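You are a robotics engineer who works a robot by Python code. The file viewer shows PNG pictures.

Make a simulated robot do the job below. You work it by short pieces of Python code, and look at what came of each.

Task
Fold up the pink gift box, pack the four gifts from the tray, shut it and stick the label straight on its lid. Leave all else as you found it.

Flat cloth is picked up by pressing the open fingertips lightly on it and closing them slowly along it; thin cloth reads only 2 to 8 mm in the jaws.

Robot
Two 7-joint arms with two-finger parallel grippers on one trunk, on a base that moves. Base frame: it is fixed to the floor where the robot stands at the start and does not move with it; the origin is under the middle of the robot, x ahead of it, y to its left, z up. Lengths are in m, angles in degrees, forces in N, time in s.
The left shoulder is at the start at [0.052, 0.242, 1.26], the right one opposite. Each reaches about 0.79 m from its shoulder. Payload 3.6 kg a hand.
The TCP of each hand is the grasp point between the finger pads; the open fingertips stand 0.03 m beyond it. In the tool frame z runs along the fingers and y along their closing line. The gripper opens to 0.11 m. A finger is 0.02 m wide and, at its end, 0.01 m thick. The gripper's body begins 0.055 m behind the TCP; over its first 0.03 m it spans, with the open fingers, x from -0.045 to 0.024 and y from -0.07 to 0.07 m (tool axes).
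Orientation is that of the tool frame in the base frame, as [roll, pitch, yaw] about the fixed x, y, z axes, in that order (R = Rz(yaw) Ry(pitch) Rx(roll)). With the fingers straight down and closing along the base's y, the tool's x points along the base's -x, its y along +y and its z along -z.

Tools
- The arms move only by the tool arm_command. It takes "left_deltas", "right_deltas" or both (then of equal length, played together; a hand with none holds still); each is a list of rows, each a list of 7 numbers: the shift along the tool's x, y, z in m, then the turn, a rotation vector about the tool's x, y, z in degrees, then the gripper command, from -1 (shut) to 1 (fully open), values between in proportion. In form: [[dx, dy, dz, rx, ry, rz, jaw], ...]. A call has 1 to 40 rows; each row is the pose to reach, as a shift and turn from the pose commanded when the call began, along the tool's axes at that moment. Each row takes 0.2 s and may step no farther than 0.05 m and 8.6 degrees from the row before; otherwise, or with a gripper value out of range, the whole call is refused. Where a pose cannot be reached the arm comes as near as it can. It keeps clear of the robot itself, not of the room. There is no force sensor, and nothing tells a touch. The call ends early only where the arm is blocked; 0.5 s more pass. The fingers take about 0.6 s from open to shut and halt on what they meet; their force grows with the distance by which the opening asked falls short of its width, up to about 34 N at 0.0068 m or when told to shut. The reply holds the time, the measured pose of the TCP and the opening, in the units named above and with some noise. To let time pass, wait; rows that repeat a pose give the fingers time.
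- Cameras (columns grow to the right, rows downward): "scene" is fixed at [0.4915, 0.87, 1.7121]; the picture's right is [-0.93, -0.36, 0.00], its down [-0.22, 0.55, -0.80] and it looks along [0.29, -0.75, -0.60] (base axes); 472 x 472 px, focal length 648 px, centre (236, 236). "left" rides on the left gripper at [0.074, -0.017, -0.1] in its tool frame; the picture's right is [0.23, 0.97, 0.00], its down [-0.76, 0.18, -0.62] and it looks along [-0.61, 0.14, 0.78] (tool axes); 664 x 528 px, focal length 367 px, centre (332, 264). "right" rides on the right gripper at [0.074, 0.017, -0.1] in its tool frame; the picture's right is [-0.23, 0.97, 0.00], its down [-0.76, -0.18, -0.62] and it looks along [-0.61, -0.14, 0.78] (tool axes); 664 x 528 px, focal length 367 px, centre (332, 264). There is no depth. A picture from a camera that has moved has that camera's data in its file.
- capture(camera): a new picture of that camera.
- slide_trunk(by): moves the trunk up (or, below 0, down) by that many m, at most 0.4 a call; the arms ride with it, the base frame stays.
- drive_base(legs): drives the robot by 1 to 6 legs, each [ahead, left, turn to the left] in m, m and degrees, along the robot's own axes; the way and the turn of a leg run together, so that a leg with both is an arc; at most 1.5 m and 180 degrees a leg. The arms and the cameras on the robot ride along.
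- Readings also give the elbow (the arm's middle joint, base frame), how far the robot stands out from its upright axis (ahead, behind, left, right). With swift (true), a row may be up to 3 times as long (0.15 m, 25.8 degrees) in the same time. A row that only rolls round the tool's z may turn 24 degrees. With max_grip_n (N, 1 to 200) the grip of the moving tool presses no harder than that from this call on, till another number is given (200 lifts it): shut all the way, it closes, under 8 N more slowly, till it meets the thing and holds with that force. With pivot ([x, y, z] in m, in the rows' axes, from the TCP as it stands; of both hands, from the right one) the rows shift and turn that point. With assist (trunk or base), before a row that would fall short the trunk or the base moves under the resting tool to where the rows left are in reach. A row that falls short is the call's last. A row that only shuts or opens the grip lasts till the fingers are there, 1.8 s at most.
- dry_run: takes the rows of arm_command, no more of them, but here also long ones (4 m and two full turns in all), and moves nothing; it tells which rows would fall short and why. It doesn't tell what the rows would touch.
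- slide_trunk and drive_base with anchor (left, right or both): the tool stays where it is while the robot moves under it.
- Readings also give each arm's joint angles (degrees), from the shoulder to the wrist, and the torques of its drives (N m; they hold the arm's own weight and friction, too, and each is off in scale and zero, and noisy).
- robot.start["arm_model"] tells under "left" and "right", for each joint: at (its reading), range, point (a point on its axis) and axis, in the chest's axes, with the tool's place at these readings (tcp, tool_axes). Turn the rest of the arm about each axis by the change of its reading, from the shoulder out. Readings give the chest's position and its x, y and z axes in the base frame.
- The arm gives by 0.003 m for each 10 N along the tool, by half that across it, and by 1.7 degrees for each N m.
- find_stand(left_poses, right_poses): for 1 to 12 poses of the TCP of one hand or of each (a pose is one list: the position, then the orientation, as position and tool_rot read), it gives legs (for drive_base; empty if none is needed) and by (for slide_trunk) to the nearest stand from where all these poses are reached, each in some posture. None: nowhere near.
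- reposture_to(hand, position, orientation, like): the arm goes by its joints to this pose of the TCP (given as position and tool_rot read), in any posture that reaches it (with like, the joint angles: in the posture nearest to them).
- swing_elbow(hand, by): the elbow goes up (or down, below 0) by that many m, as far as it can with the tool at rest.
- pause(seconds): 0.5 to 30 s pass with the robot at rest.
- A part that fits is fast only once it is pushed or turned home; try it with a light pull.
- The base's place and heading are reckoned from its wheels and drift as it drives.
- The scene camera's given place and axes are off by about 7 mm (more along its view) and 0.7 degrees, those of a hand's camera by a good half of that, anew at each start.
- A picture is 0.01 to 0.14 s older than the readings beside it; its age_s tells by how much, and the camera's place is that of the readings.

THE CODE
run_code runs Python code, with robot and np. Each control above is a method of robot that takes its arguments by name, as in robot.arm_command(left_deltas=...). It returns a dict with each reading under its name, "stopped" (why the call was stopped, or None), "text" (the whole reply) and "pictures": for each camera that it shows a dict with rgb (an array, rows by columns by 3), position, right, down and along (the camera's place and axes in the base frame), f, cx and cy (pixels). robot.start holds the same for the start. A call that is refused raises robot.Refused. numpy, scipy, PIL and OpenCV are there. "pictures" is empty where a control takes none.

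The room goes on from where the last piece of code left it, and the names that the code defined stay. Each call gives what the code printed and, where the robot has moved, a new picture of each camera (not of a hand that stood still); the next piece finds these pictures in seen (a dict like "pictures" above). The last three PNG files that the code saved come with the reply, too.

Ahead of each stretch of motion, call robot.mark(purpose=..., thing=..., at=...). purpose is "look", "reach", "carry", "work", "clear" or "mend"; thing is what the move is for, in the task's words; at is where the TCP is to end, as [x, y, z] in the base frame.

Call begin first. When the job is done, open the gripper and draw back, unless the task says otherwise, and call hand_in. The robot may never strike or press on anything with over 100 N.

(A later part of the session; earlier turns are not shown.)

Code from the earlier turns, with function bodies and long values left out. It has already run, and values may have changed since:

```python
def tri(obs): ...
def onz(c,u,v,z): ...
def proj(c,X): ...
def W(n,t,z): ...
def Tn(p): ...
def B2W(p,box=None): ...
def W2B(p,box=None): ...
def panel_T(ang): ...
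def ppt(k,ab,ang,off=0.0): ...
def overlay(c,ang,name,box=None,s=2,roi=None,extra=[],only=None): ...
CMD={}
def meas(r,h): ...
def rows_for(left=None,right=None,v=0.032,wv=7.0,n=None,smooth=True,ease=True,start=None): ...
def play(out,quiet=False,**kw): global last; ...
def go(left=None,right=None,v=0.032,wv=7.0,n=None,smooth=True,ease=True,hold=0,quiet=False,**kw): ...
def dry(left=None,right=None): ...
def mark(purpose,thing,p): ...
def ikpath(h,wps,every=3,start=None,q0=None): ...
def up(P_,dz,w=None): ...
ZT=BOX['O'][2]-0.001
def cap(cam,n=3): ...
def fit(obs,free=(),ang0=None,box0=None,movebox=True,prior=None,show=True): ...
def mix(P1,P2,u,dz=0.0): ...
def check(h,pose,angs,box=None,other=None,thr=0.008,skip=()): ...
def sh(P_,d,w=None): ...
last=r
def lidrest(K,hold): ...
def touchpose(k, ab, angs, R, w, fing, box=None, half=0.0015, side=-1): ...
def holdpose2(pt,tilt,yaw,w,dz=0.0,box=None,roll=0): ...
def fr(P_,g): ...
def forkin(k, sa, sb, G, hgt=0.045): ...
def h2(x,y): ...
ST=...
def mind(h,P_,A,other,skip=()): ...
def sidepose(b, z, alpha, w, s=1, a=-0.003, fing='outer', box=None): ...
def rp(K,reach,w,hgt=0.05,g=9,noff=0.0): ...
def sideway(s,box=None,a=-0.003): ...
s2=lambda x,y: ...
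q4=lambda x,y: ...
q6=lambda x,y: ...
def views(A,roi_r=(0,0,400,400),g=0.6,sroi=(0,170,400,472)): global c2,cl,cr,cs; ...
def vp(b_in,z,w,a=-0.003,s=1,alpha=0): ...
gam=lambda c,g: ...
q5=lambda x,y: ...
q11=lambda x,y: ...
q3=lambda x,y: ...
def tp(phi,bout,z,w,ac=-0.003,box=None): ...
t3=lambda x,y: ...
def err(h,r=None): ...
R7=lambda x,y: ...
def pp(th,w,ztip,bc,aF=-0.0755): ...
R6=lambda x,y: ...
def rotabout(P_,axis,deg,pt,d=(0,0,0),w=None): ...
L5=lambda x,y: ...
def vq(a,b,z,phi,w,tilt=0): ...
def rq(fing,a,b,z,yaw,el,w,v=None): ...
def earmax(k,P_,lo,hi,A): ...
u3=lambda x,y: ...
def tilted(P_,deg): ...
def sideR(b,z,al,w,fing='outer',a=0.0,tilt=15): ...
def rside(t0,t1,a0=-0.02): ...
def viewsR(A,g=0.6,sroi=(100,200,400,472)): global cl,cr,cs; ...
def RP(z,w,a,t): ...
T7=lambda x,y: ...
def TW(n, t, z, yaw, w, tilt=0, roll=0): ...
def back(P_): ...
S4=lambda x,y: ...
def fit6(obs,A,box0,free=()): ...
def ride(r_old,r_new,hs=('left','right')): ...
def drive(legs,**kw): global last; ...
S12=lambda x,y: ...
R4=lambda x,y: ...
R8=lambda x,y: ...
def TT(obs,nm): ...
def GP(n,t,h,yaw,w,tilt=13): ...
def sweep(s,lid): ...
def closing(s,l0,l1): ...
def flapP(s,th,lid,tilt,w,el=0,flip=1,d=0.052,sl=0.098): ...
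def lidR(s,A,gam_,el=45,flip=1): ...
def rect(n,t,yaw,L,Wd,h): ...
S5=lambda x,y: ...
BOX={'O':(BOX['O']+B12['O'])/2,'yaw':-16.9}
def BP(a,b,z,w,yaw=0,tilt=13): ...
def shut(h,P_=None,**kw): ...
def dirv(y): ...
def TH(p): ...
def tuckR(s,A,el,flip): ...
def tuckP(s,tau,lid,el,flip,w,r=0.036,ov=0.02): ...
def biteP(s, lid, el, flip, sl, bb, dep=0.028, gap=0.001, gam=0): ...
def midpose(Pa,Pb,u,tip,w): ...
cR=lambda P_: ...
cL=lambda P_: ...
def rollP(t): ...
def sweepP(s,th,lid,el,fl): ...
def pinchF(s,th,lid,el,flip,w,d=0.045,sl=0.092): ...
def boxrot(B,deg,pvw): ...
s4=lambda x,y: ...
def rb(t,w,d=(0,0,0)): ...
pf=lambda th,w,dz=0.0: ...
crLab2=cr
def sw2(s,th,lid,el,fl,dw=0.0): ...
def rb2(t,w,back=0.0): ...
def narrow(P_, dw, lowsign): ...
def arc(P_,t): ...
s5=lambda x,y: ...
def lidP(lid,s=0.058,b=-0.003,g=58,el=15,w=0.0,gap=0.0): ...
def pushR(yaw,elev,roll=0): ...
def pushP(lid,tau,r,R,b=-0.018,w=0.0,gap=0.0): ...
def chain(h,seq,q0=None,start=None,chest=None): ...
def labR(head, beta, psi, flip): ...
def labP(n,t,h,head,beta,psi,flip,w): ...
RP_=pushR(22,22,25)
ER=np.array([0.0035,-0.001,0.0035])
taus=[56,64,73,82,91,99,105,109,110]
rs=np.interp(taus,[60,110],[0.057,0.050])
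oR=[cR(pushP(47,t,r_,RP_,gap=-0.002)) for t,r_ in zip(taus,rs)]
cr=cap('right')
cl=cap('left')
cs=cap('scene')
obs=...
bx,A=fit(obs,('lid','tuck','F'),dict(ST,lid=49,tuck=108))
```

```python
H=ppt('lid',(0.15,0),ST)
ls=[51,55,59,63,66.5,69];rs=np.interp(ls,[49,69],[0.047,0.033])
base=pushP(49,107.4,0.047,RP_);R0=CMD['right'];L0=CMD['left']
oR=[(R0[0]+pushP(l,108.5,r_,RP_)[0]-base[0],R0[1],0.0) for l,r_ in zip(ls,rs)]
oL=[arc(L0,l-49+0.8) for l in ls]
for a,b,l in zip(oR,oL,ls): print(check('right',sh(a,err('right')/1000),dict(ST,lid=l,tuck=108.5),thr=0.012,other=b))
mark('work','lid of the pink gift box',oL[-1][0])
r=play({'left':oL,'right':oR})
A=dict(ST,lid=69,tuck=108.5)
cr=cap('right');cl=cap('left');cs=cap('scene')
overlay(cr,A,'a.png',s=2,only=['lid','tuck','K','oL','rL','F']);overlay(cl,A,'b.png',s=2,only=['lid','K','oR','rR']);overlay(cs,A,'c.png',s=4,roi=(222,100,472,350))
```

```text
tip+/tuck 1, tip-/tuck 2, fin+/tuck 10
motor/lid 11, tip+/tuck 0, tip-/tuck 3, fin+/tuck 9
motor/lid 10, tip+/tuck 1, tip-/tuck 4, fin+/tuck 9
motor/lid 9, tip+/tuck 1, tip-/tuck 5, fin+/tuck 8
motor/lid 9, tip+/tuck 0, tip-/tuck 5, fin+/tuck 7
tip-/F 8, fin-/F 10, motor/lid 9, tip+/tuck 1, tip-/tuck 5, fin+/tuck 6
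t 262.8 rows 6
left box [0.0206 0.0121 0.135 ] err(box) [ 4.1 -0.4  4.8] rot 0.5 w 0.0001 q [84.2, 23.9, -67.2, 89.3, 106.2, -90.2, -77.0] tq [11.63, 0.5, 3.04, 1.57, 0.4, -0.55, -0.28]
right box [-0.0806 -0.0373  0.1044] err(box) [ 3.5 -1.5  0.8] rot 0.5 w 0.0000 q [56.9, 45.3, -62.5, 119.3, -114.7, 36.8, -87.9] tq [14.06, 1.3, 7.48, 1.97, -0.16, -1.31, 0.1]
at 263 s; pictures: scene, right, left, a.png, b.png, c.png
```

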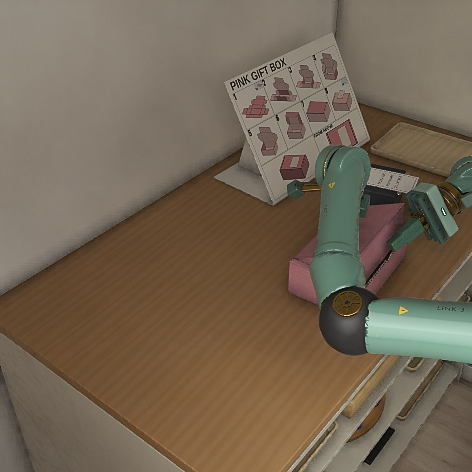

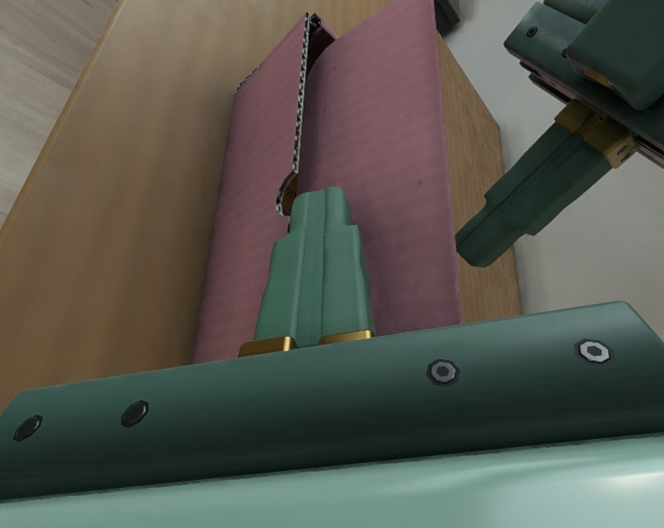

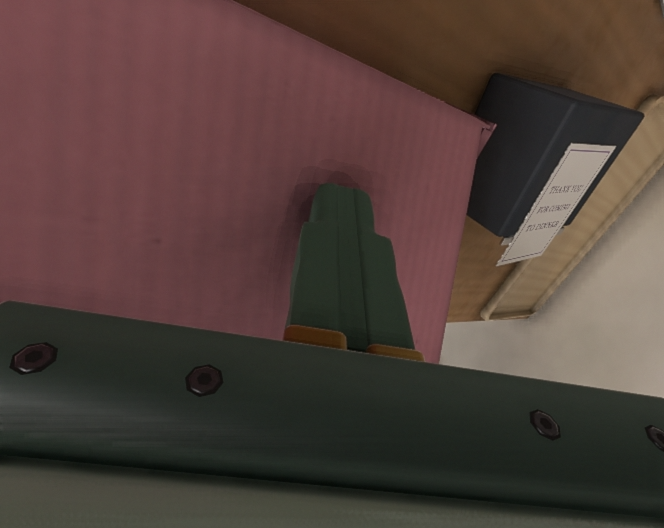

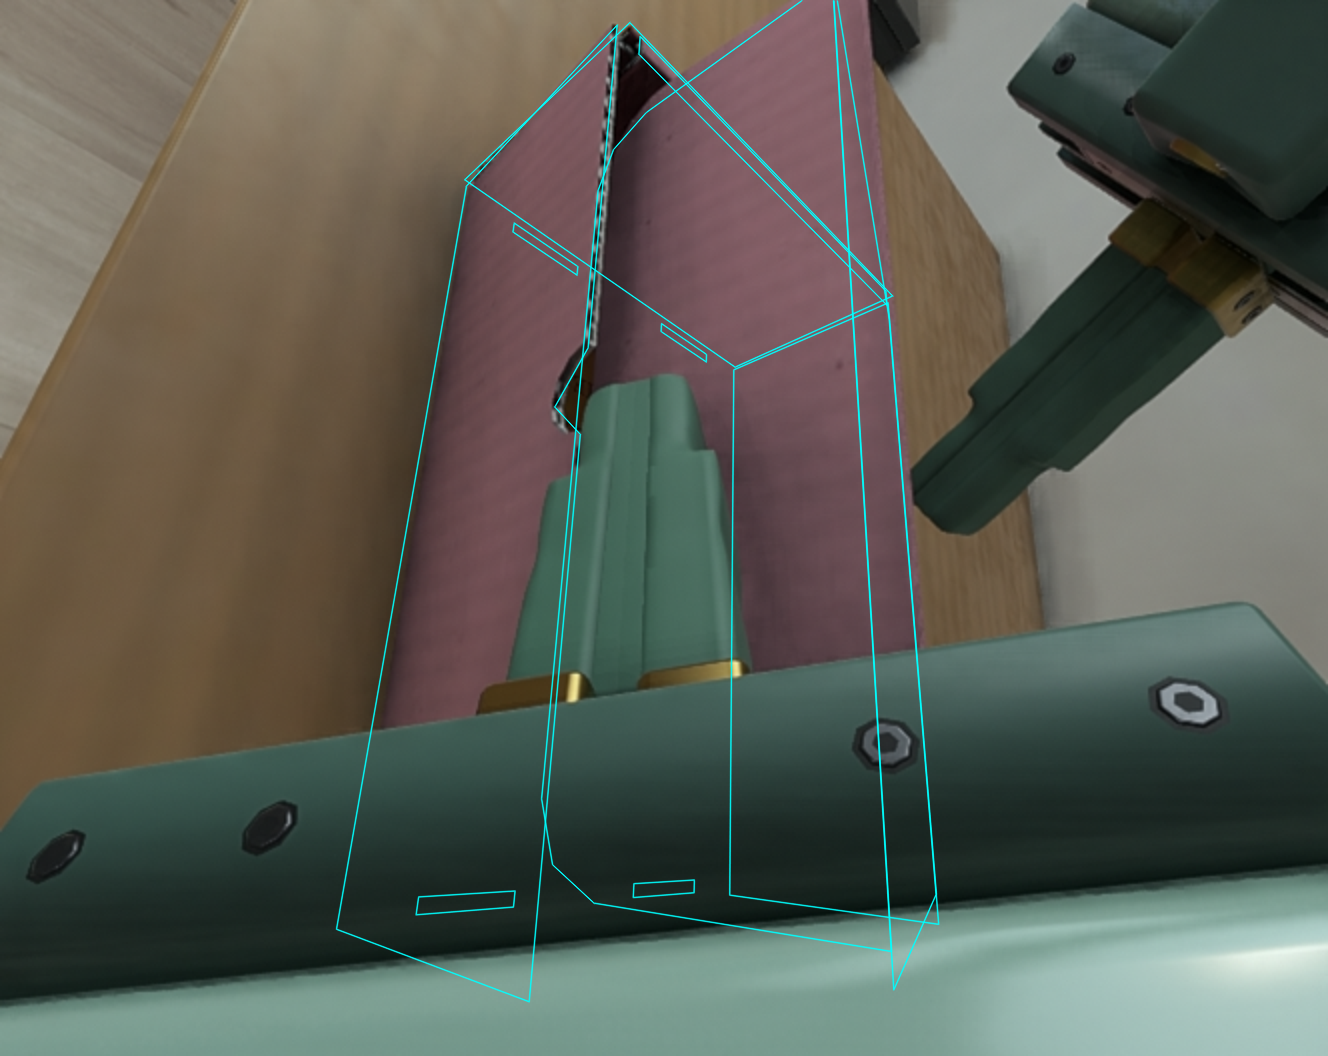

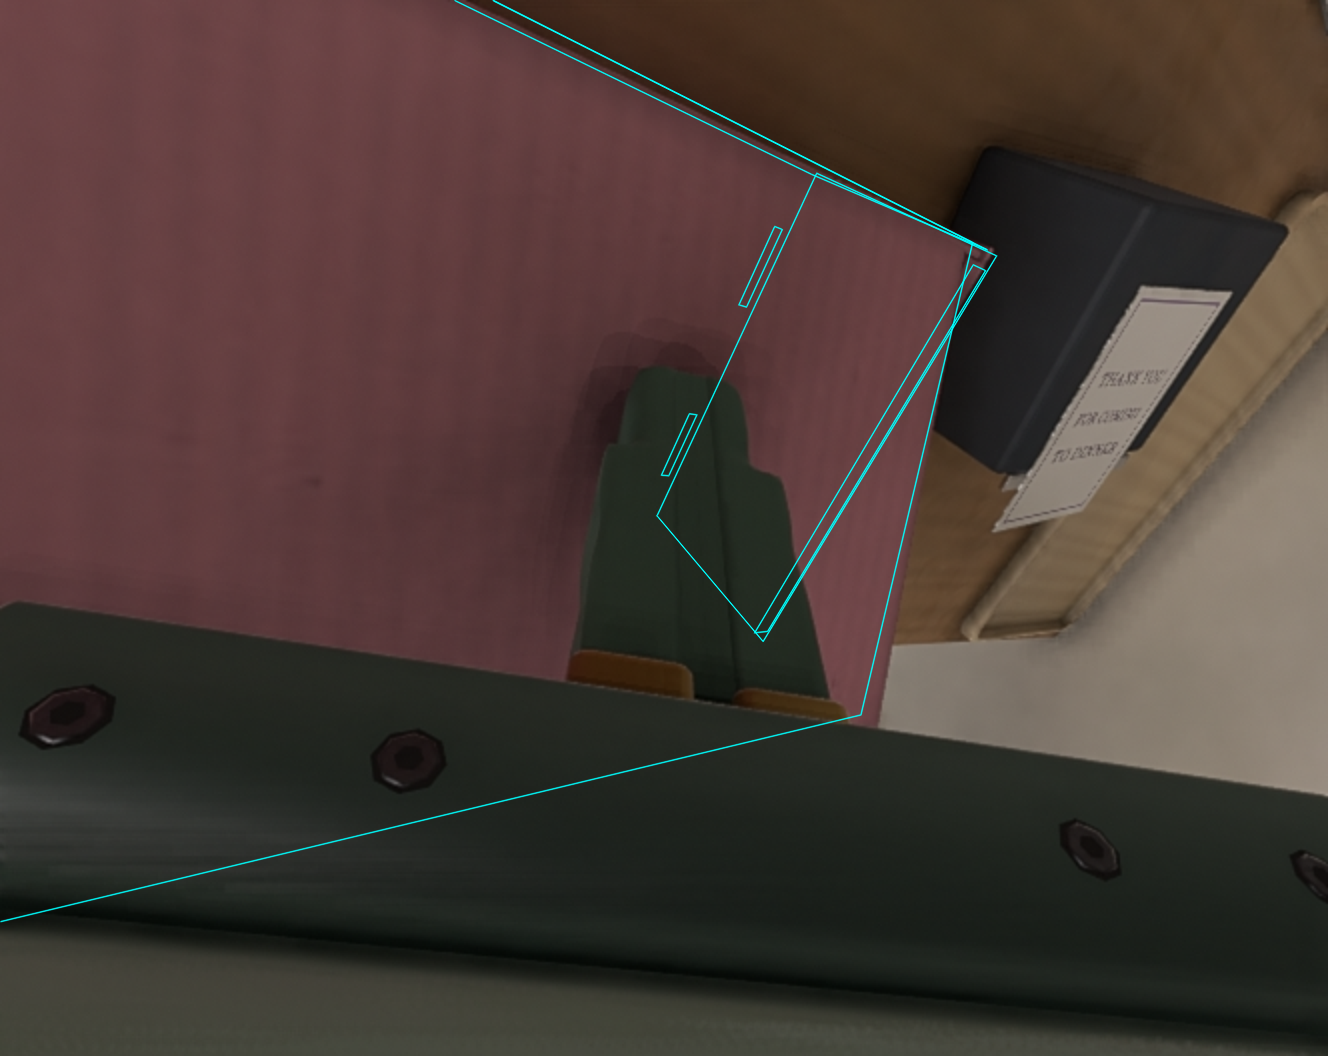

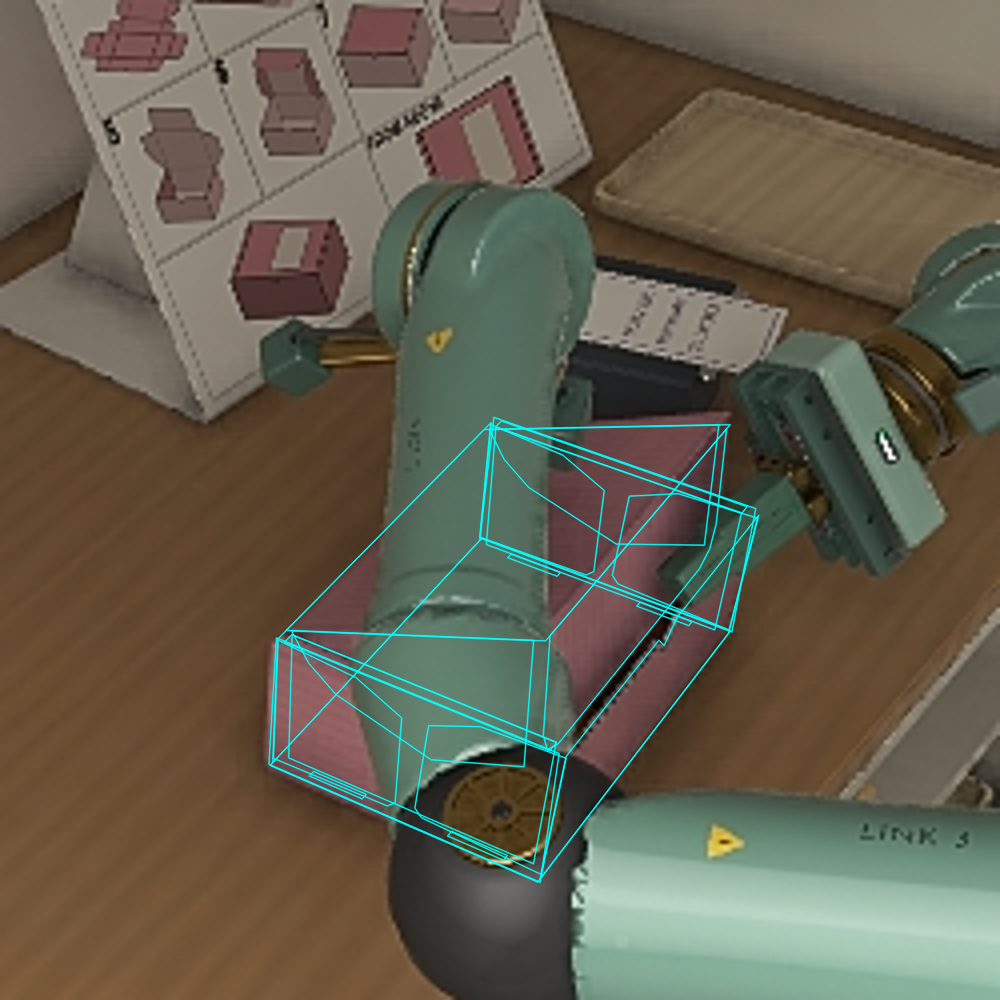

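```python
for nm,a,b in [('bl',h2(1142,287),h2(981,287)),('br',h2(1232,292),h2(1217,156)),('fl',h2(993,531),h2(1140,596))]:
    x,e=tri([(cl,*a),(crLab2,*b)]);print(nm,TH(x),e,TH(onz(cl,*a,ZT+0.0748)),TH(onz(crLab2,*b,ZT+0.0748)))
print('fr',TH(onz(cl,*h2(1083,511),ZT+0.0748)))
print('lip',TH(onz(crLab2,*h2(1072,547),ZT+0.072)),TH(onz(crLab2,*h2(1035,535),ZT+0.072)))
LH=15.7;LF=np.array([0.6575,-0.2285])
def pickP(ov,w,psi=32,beta=12,dh=0.0,side=0.0):
    c=LF+ov*dirv(LH)+side*dirv(LH+90);return labP(c[0],c[1],0.0748+dh,LH,beta,psi,1,w)
PK=pickP(0.013,0.03);PPK=(PK[0]-PK[1]@np.array([0,0,0.045]),PK[1],0.03)
ER=np.array([0.003,-0.001,0.002])
R1=sh(CMD['right'],(-0.026,-0.008,0.006))
R2=mix(R1,cR(PPK),0.45);R2=(W(*(Tn(R2[0])+np.array([-0.035,0,0.008]))),R2[1],0.012)
wR=[R1+(0.016,),R2,cR(PPK)]
oR=rows_for(right=wR)['right']
for a in oR: print(TH(a[0]+a[1]@np.array([0,0,0.03])),'%.3f'%a[2],check('right',sh(a,ER),dict(ST,lid=80,tuck=98),thr=0.02))
ikpath('right',wR+[cR(PK)],every=2);dry(right=wR+[cR(PK)])
L0=CMD['left'];print(check('left',sh(arc(L0,24),(0.004,0,0)),dict(ST,lid=91,tuck=90),thr=0.02));dry(left=[arc(L0,12),arc(L0,24)])
```

```text
bl [ 0.7567 -0.1584  0.0775] [0.0009, 0.0009] [ 0.7565 -0.1643  0.0748] [ 0.7578 -0.1592  0.0748]
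br [ 0.7765 -0.2316  0.0771] [0.0007, 0.0007] [ 0.7768 -0.2379  0.0748] [ 0.7777 -0.2331  0.0748]
fl [ 0.6489 -0.1884  0.0767] [0.0004, 0.0004] [ 0.6475 -0.1933  0.0748] [ 0.6487 -0.1893  0.0748]
fr [ 0.6665 -0.2683  0.0748]
lip [ 0.6688 -0.1726  0.072 ] [ 0.6755 -0.1619  0.072 ]
[0.5748 0.027  0.0959] 0.000 tip+/F 16, tip-/F 7, fin-/F 16, tip+/lid 4, tip-/lid 13, fin+/lid 13, fin-/lid 16, tip+/tuck 3, tip-/tuck 7, fin+/tuck 13, fin-/tuck 16
[0.5608 0.0213 0.0992] 0.000 tip-/F 18, tip+/lid 17, tip+/tuck 17
[0.552  0.0081 0.0995] 0.002 
[ 0.5488 -0.0236  0.0994] 0.005 
[ 0.5509 -0.0633  0.0991] 0.009 
[ 0.5579 -0.1     0.0985] 0.012 
[ 0.568  -0.1295  0.0974] 0.015 
[ 0.5792 -0.1587  0.0952] 0.018 
[ 0.5922 -0.1877  0.0919] 0.022 
[ 0.6077 -0.2161  0.0879] 0.025 
[ 0.6266 -0.2438  0.0832] 0.028 
[ 0.6375 -0.2573  0.0807] 0.030 
0 [  56.   47.  -62.  122. -118.   37.  -84.] e0.000 elbow [ 0.37 -0.42  1.01] wrist [ 0.51 -0.17  1.04]
2 [  52.   51.  -60.  129. -125.   35.  -79.] e0.000 elbow [ 0.35 -0.44  1.01] wrist [ 0.48 -0.18  1.04]
4 [  46.   65.  -58.  132. -115.   23.  -85.] e0.000 elbow [ 0.3  -0.48  1.04] wrist [ 0.46 -0.24  1.03]
6 [  41.   76.  -55.  129.  -73.   12. -125.] e0.000 elbow [ 0.26 -0.51  1.08] wrist [ 0.46 -0.3   1.02]
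8 [  13.   75.  -23.  119.  -45.   23. -163.] e0.000 elbow [ 0.23 -0.51  1.07] wrist [ 0.47 -0.37  1.01]
10 [   6.   68.  -11.  109.  -48.   33. -172.] e0.000 elbow [ 0.21 -0.5   1.03] wrist [ 0.49 -0.42  0.99]
12 [  14.   61.  -16.  104.  -57.   33. -168.] e0.000 elbow [ 0.23 -0.48  1.  ] wrist [ 0.51 -0.4   0.98]
13 [  18.   59.  -20.  103.  -61.   32. -164.] e0.000 elbow [ 0.25 -0.47  0.99] wrist [ 0.52 -0.39  0.97]
every row is in reach
tip+/lid 0, tip-/lid -3, fin+/lid 16, fin-/lid 8, body/lid 18
every row is in reach
at 263 s; pictures: scene
```

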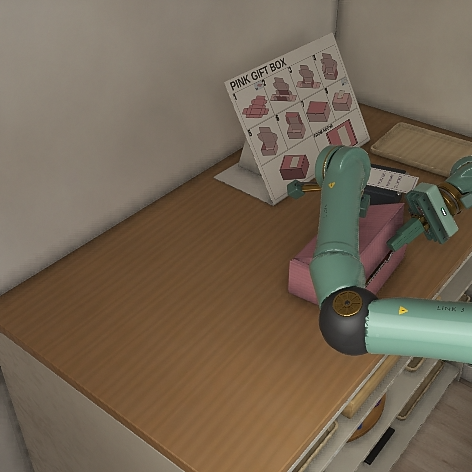

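```python
ts=[0,2,7,13,18.5,22.5,24.5,25.3]
oR=rows_for(right=[R1+(0.016,),sh(mix(R1,R2,0.55),(-0.012,0,0.003))],n=5)['right'];oR+=[oR[-1]]*(len(ts)-len(oR))
mark('work','lid of the pink gift box',arc(L0,25.3)[0])
r=play({'left':[arc(L0,t) for t in ts],'right':oR})
A=dict(ST,lid=91,tuck=90)
cr=cap('right');cl=cap('left');cs=cap('scene')
overlay(cr,A,'a.png',s=2,only=['lid','oR','rR','F']);overlay(cl,A,'b.png',s=2,only=['lid','K','oR','rR']);overlay(cs,None,'c.png',s=4,roi=(222,100,472,350))
```

```text
t 264.6 rows 8
left box [0.0032 0.0114 0.105 ] err(box) [ 3.8 -1.1  4.4] rot 0.6 w 0.0001 q [74.2, 29.4, -69.5, 110.1, 68.4, -79.8, -71.9] tq [9.99, 0.91, 2.97, 1.22, 0.67, -0.03, -0.2]
right box [-0.1235 -0.1106  0.1139] err(box) [5.6 0.4 3. ] rot 0.3 w 0.0070 q [47.9, 63.8, -57.6, 132.2, -113.2, 25.6, -86.5] tq [9.07, 3.98, 5.44, 2.54, 0.1, -0.7, 0.11]
at 265 s; pictures: scene, right, left, a.png, b.png, c.png
```

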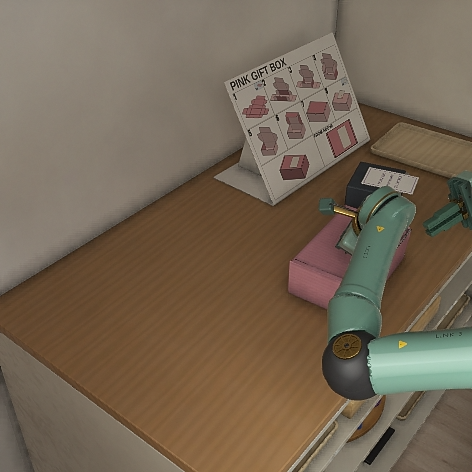

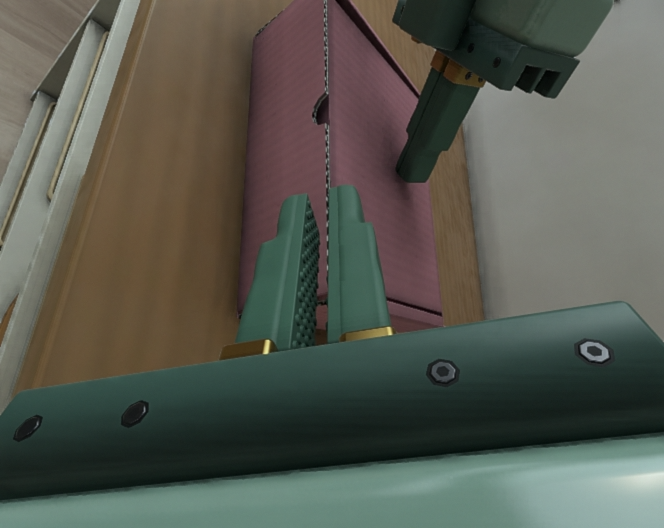

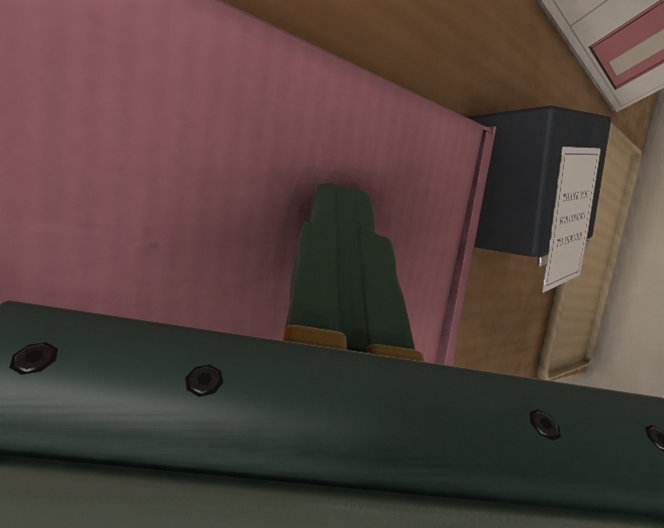

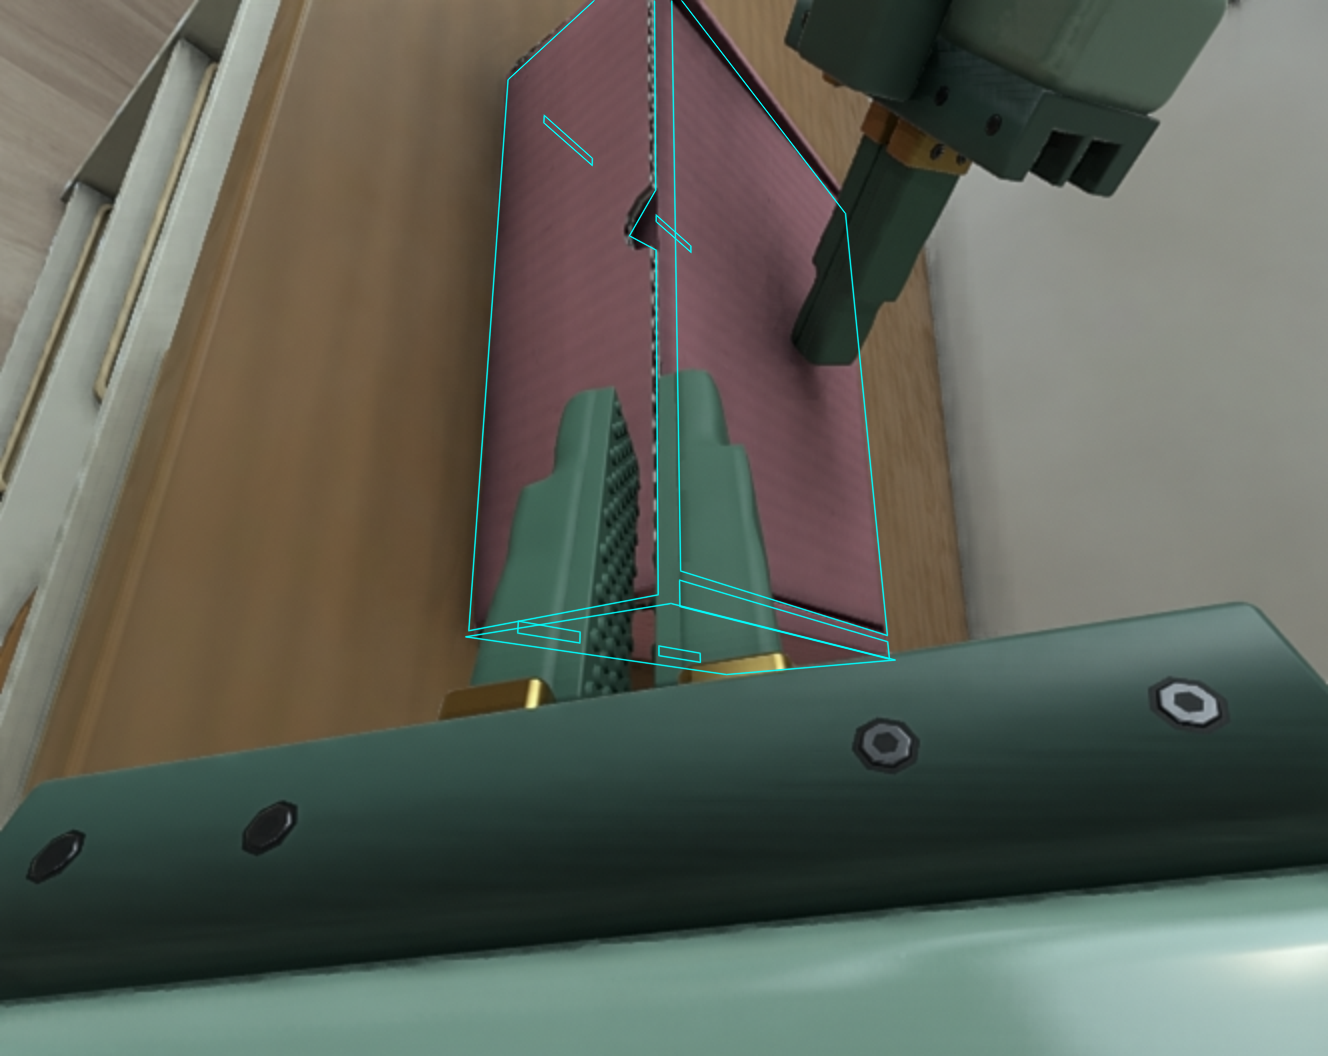

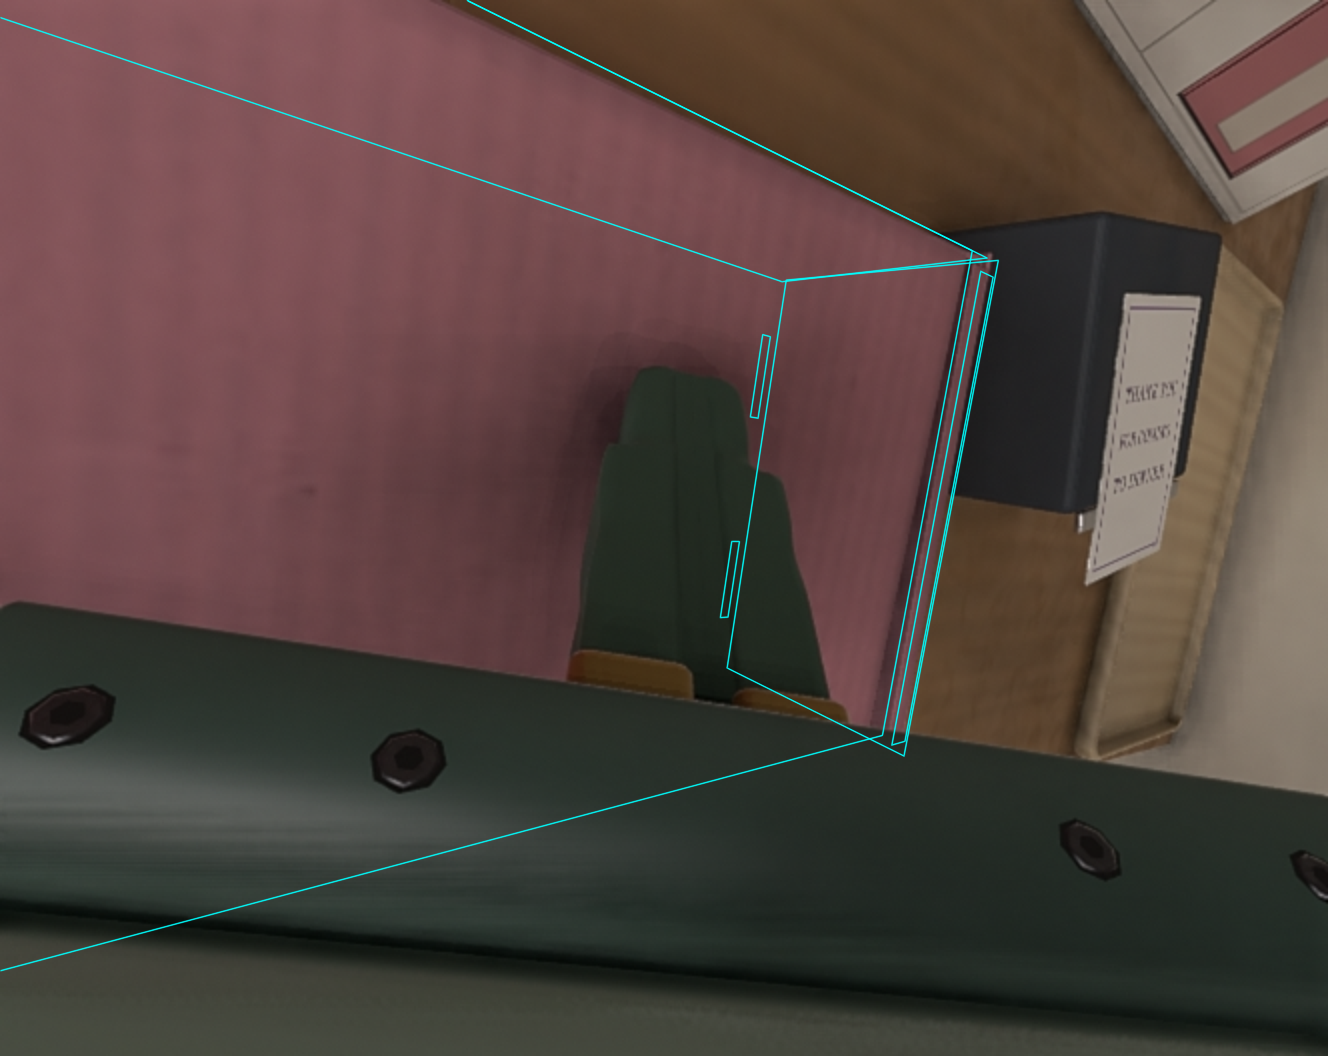

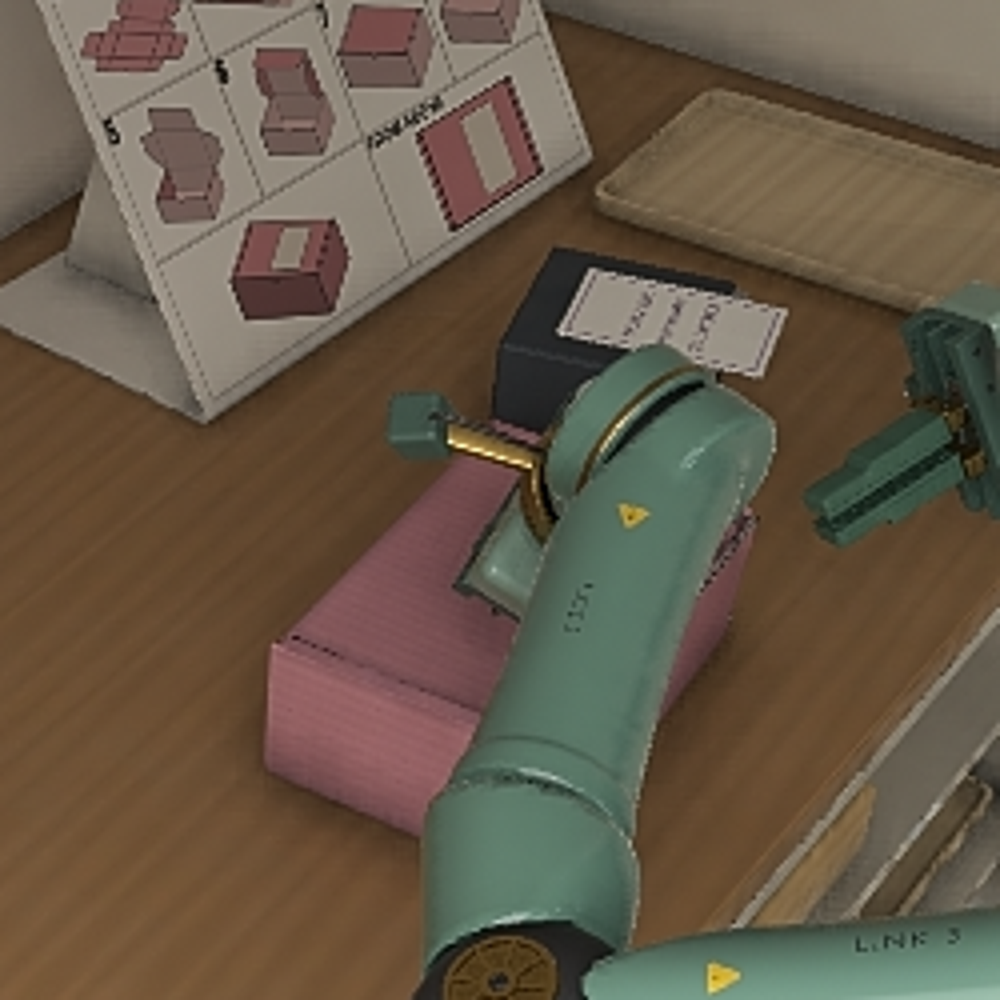

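```python
ST.update(lid=91,tuck=88)
EL=np.array([0.004,-0.001,0.001])
LW=cL(BP(0.045,0.0,0.145,0.034,tilt=8))
wL=[up(CMD['left'],0.02)+(0.015,),LW]
ikpath('left',wL+[cL(BP(0.04,0,0.079,0.034,tilt=8)),cL(BP(-0.045,0,0.079,0.034,tilt=8))],every=3)
dry(left=wL+[cL(BP(0.04,0,0.079,0.034,tilt=8)),cL(BP(-0.045,0,0.079,0.034,tilt=8))])
c=dict(cl);p,R,_=cl['tcp'];Q=LW[1]@R.T
for k in('right','down','along'): c[k]=Q@cl[k]
c['position']=LW[0]+Q@(cl['position']-p)
print('lid',proj(c,B2W([(a,b,0.079) for a in(0.0735,-0.0665) for b in(0.103,-0.103)])).round(0).tolist())
print('label',proj(c,B2W([(a,b,z) for a,z in((0.06,0.085),(-0.054,0.1)) for b in(0.038,-0.038)])).round(0).tolist())
LF=np.array([0.6575,-0.2280])
for psi in (25,32,40):
    PK=pickP(0.013,0.03,psi);PPK=(PK[0]-PK[1]@np.array([0,0,0.045]),PK[1],0.03)
    c0=Tn(B2W((-0.0405,0,0)));PL=labP(c0[0],c0[1],0.096,BOX['yaw']+17,8,psi,1,0.0)
    print(psi,check('right',PL,ST,thr=0.02,other=BP(0.04,0,0.079,0.034,tilt=8)))
    dry(right=[PPK,PK,up(PK,0.04),mix(up(PK,0.04),up(PL,0.02),0.5),up(PL,0.02),PL])
```

```text
0 [ 75.  30. -69. 111.  70. -80. -72.] e0.000 elbow [0.45 0.41 1.05] wrist [0.55 0.14 1.11]
3 [ 88.  23. -72.  99.  93. -97. -71.] e0.000 elbow [0.48 0.37 1.11] wrist [0.59 0.11 1.17]
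6 [ 100.    9.  -79.   73.  117. -115.  -75.] e0.000 elbow [0.5  0.3  1.17] wrist [0.66 0.06 1.22]
9 [  95.    8.  -82.   72.  112. -113.  -77.] e0.000 elbow [0.5  0.29 1.13] wrist [0.66 0.05 1.16]
12 [  97.   14.  -86.   94.  116. -113.  -59.] e0.000 elbow [0.5  0.32 1.14] wrist [0.58 0.04 1.16]
every row is in reach
lid [[129.0, 42.0], [539.0, 143.0], [140.0, 291.0], [441.0, 339.0]]
label [[267.0, 109.0], [417.0, 144.0], [239.0, 313.0], [361.0, 332.0]]
25 tip-/F 15, fin-/F 6, tip+/lid 17, tip-/lid 7, fin-/lid 4, tip-/tuck 11, fin-/tuck 5
right hand would fall short: row 5, 6 (row 5: joint 5 at its end (1 is at the shoulder); short by 0.101 m and 5.0 degrees; another posture of the arm reaches the last pose; with assist the robot looks for a place from which the rows are in reach)
32 tip-/F 15, fin-/F 6, tip+/lid 17, tip-/lid 7, fin+/lid 20, fin-/lid 4, tip-/tuck 11, fin-/tuck 5
right hand would fall short: row 5, 6 (row 5: joint 5 at its end (1 is at the shoulder); short by 0.054 m and 2.0 degrees; another posture of the arm reaches the last pose; with assist the robot looks for a place from which the rows are in reach)
40 tip-/F 14, fin-/F 6, car-/F 14, body/F 17, motor/F 11, tip+/lid 17, tip-/lid 7, fin+/lid 19, fin-/lid 4, tip-/tuck 11, fin-/tuck 5, motor/eFR 19
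every row is in reach
at 265 s; pictures: scene
```

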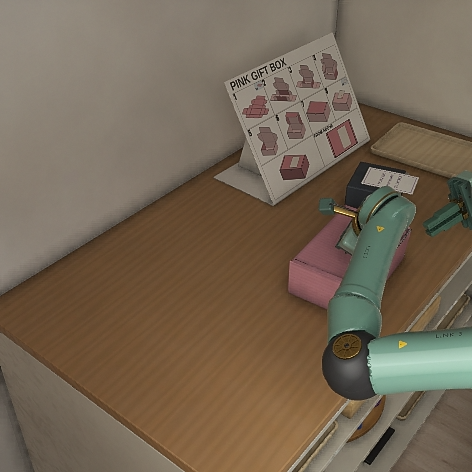

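```python
ER=np.array([0.004,-0.001,0.002])
PSI=41
PK=pickP(0.0125,0.026,PSI,6,side=0.003);PPK=(PK[0]-PK[1]@np.array([0,0,0.04]),PK[1],0.026)
M=mix(CMD['right'],cR(PPK),0.5);M=(W(*(Tn(M[0])+np.array([-0.018,-0.005,0.004]))),M[1],0.02)
wR=[M,cR(PPK)]
for a in rows_for(right=wR)['right']: print(TH(a[0]+a[1]@np.array([0,0,0.03])),check('right',sh(a,ER),ST,thr=0.025))
print(check('right',PK,ST,thr=0.04))
q=ikpath('right',wR+[cR(PK)],every=2)
c0=Tn(B2W((-0.0405,0.003,0)));PL=labP(c0[0],c0[1],0.096,BOX['yaw']+17,9,PSI,1,0.0)
PU=pickP(0.0125,0.0,PSI,18,dh=0.035,side=0.003)
rest=[PU,mix(PU,up(PL,0.025),0.5,0.005),up(PL,0.02),PL,(PL[0]-PL[1]@np.array([0,0,0.04]),PL[1],0.02)]
ikpath('right',rest,start={'right':PK},q0=q,every=2)
dry(right=wR+[PK]+rest)
```

```text
[ 0.5502 -0.0648  0.1008] 
[ 0.5574 -0.0928  0.0988] 
[ 0.5655 -0.1202  0.0964] 
[ 0.5741 -0.147   0.0937] 
[ 0.5837 -0.1732  0.0906] 
[ 0.5973 -0.1979  0.087 ] 
[ 0.614  -0.2212  0.0829] body/table 24
[ 0.6329 -0.2435  0.0784] body/table 17
[ 0.6429 -0.2544  0.076 ] body/table 13
body/table 10, wrist/table 38
0 [  47.   67.  -58.  132. -106.   20.  -93.] e0.000 elbow [ 0.29 -0.49  1.05] wrist [ 0.46 -0.25  1.03]
2 [  31.   73.  -43.  126.  -60.   19. -144.] e0.000 elbow [ 0.25 -0.5   1.06] wrist [ 0.47 -0.31  1.01]
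4 [  10.   69.  -20.  116.  -47.   32. -171.] e0.000 elbow [ 0.22 -0.5   1.04] wrist [ 0.48 -0.37  0.99]
6 [   9.   42.    7.  101.  -82.   68. -172.] e0.007 elbow [ 0.22 -0.42  0.93] wrist [ 0.51 -0.43  0.97]
8 [  17.   34.    7.   94.  -90.   74. -172.] e0.024 elbow [ 0.25 -0.39  0.91] wrist [ 0.54 -0.42  0.95]
9 [  18.   33.    4.   94.  -90.   71. -172.] e0.018 elbow [ 0.26 -0.38  0.91] wrist [ 0.54 -0.4   0.95]
0 [  20.   36.    3.   96.  -92.   71. -169.] e0.000 elbow [ 0.27 -0.39  0.92] wrist [ 0.55 -0.41  0.98]
2 [  23.   40.    1.  101.  -98.   70. -153.] e0.000 elbow [ 0.28 -0.41  0.93] wrist [ 0.55 -0.4   1.02]
4 [  20.   36.   -3.  112. -107.   61. -139.] e0.000 elbow [ 0.27 -0.39  0.92] wrist [ 0.53 -0.33  1.02]
6 [  20.   30.  -11.  121. -125.   54. -124.] e0.000 elbow [ 0.27 -0.36  0.9 ] wrist [ 0.51 -0.25  1.02]
8 [  19.   20.  -20.  126. -147.   53. -113.] e0.000 elbow [ 0.27 -0.31  0.87] wrist [ 0.48 -0.18  1.01]
10 [  17.   10.  -26.  126. -164.   53. -110.] e0.000 elbow [ 0.26 -0.25  0.86] wrist [ 0.46 -0.11  1.01]
12 [  12.   11.  -26.  127. -161.   48. -112.] e0.000 elbow [ 0.23 -0.26  0.85] wrist [ 0.45 -0.12  0.98]
13 [   9.   14.  -24.  131. -160.   49. -112.] e0.000 elbow [ 0.21 -0.27  0.85] wrist [ 0.43 -0.14  0.99]
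right hand would fall short: row 2, 3 (row 2: joint 7 at its end (1 is at the shoulder); short by 0.027 m and 3.0 degrees; another posture of the arm reaches the last pose; with assist the robot looks for a place from which the rows are in reach)
at 265 s; pictures: scene
```

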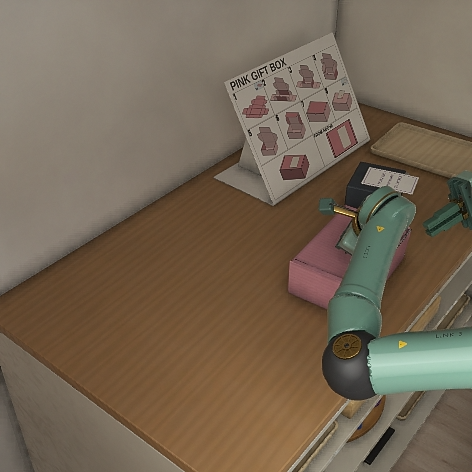

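```python
def labplan(psi,beta):
    PK=pickP(0.0125,0.026,psi,beta,side=0.003);PPK=(PK[0]-PK[1]@np.array([0,0,0.04]),PK[1],0.026)
    M=mix(CMD['right'],cR(PPK),0.5);M=(W(*(Tn(M[0])+np.array([-0.018,-0.005,0.004]))),M[1],0.02)
    c0=Tn(B2W((-0.0405,0.003,0)));PL=labP(c0[0],c0[1],0.096,BOX['yaw']+17,10,psi,1,0.0)
    PU=pickP(0.0125,0.0,psi,beta+3,dh=0.04,side=0.003)
    return [M,cR(PPK)],PK,[PU,mix(PU,up(PL,0.025),0.5,0.005),up(PL,0.02),PL,(PL[0]-PL[1]@np.array([0,0,0.04]),PL[1],0.02)]
for psi,beta in ((40,12),(38,12),(36,12),(40,15),(37,10),(44,15)):
    wR,PK,rest=labplan(psi,beta)
    rows=rows_for(right=wR)['right']+rows_for(right=[PK],start={'right':wR[-1]})['right']+rows_for(right=rest,start={'right':PK})['right']
    print(psi,beta,len(rows),end=' ');dry(right=rows)
```

```text
40 12 25 every row is in reach
38 12 25 right hand would fall short: row 22, 23, 24 (row 22: joint 5 at its end (1 is at the shoulder); short by 0.01 m and 1.0 degrees; another posture of the arm reaches the last pose; with assist the robot looks for a place from which the rows are in reach)
36 12 25 every row is in reach
40 15 25 every row is in reach
37 10 25 right hand would fall short: row 22, 23, 24 (row 22: joint 5 at its end (1 is at the shoulder); short by 0.02 m and 1.0 degrees; another posture of the arm reaches the last pose; with assist the robot looks for a place from which the rows are in reach)
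44 15 25 every row is in reach
at 265 s; pictures: scene
```

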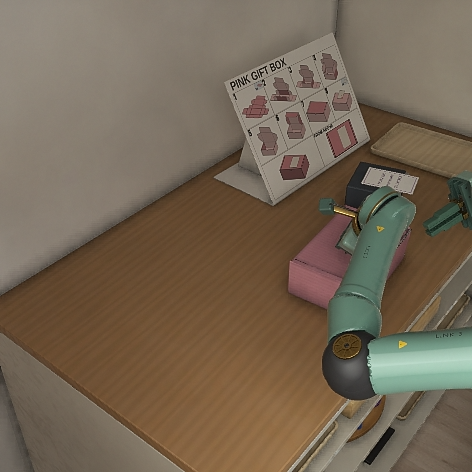

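```python
PSI,BETA=42,14
wR,PK,rest=labplan(PSI,BETA)
rows=rows_for(right=wR)['right']+rows_for(right=[PK],start={'right':wR[-1]})['right']+rows_for(right=rest,start={'right':PK})['right']
assert 'every row' in dry(right=rows)
mark('reach','label',PK[0])
r=go(left=wL,right=wR)
cr=cap('right');cl=cap('left');cs=cap('scene')
lab=rect(*(LF+0.057*dirv(LH)),LH,0.114,0.076,0.0748)
overlay(cr,None,'a.png',s=2,extra=[lab]);overlay(cl,ST,'b.png',s=2,only=['lid','F','rR','rL'],extra=[lab]);overlay(cs,None,'c.png',s=4,roi=(222,100,472,350),extra=[lab])
```

```text
every row is in reach
t 267.1 rows 9
left box [ 0.0409 -0.0001  0.1732] err(box) [ 4.  -1.2 -0.5] rot 0.5 w 0.0340 q [101.5, 5.7, -79.8, 66.4, 120.6, -119.1, -75.9] tq [18.55, 0.51, 6.22, 0.3, -0.26, 0.2, -0.17]
right box [-0.0438 -0.3231  0.0844] err(box) [ 5.9 -1.1  0. ] rot 0.6 w 0.0263 q [17.7, 51.3, -5.4, 93.7, -72.2, 63.9, -173.2] tq [9.77, 8.84, 5.28, 3.73, 0.8, 0.03, 0.12]
at 267 s; pictures: scene, right, left, a.png, b.png, c.png
```

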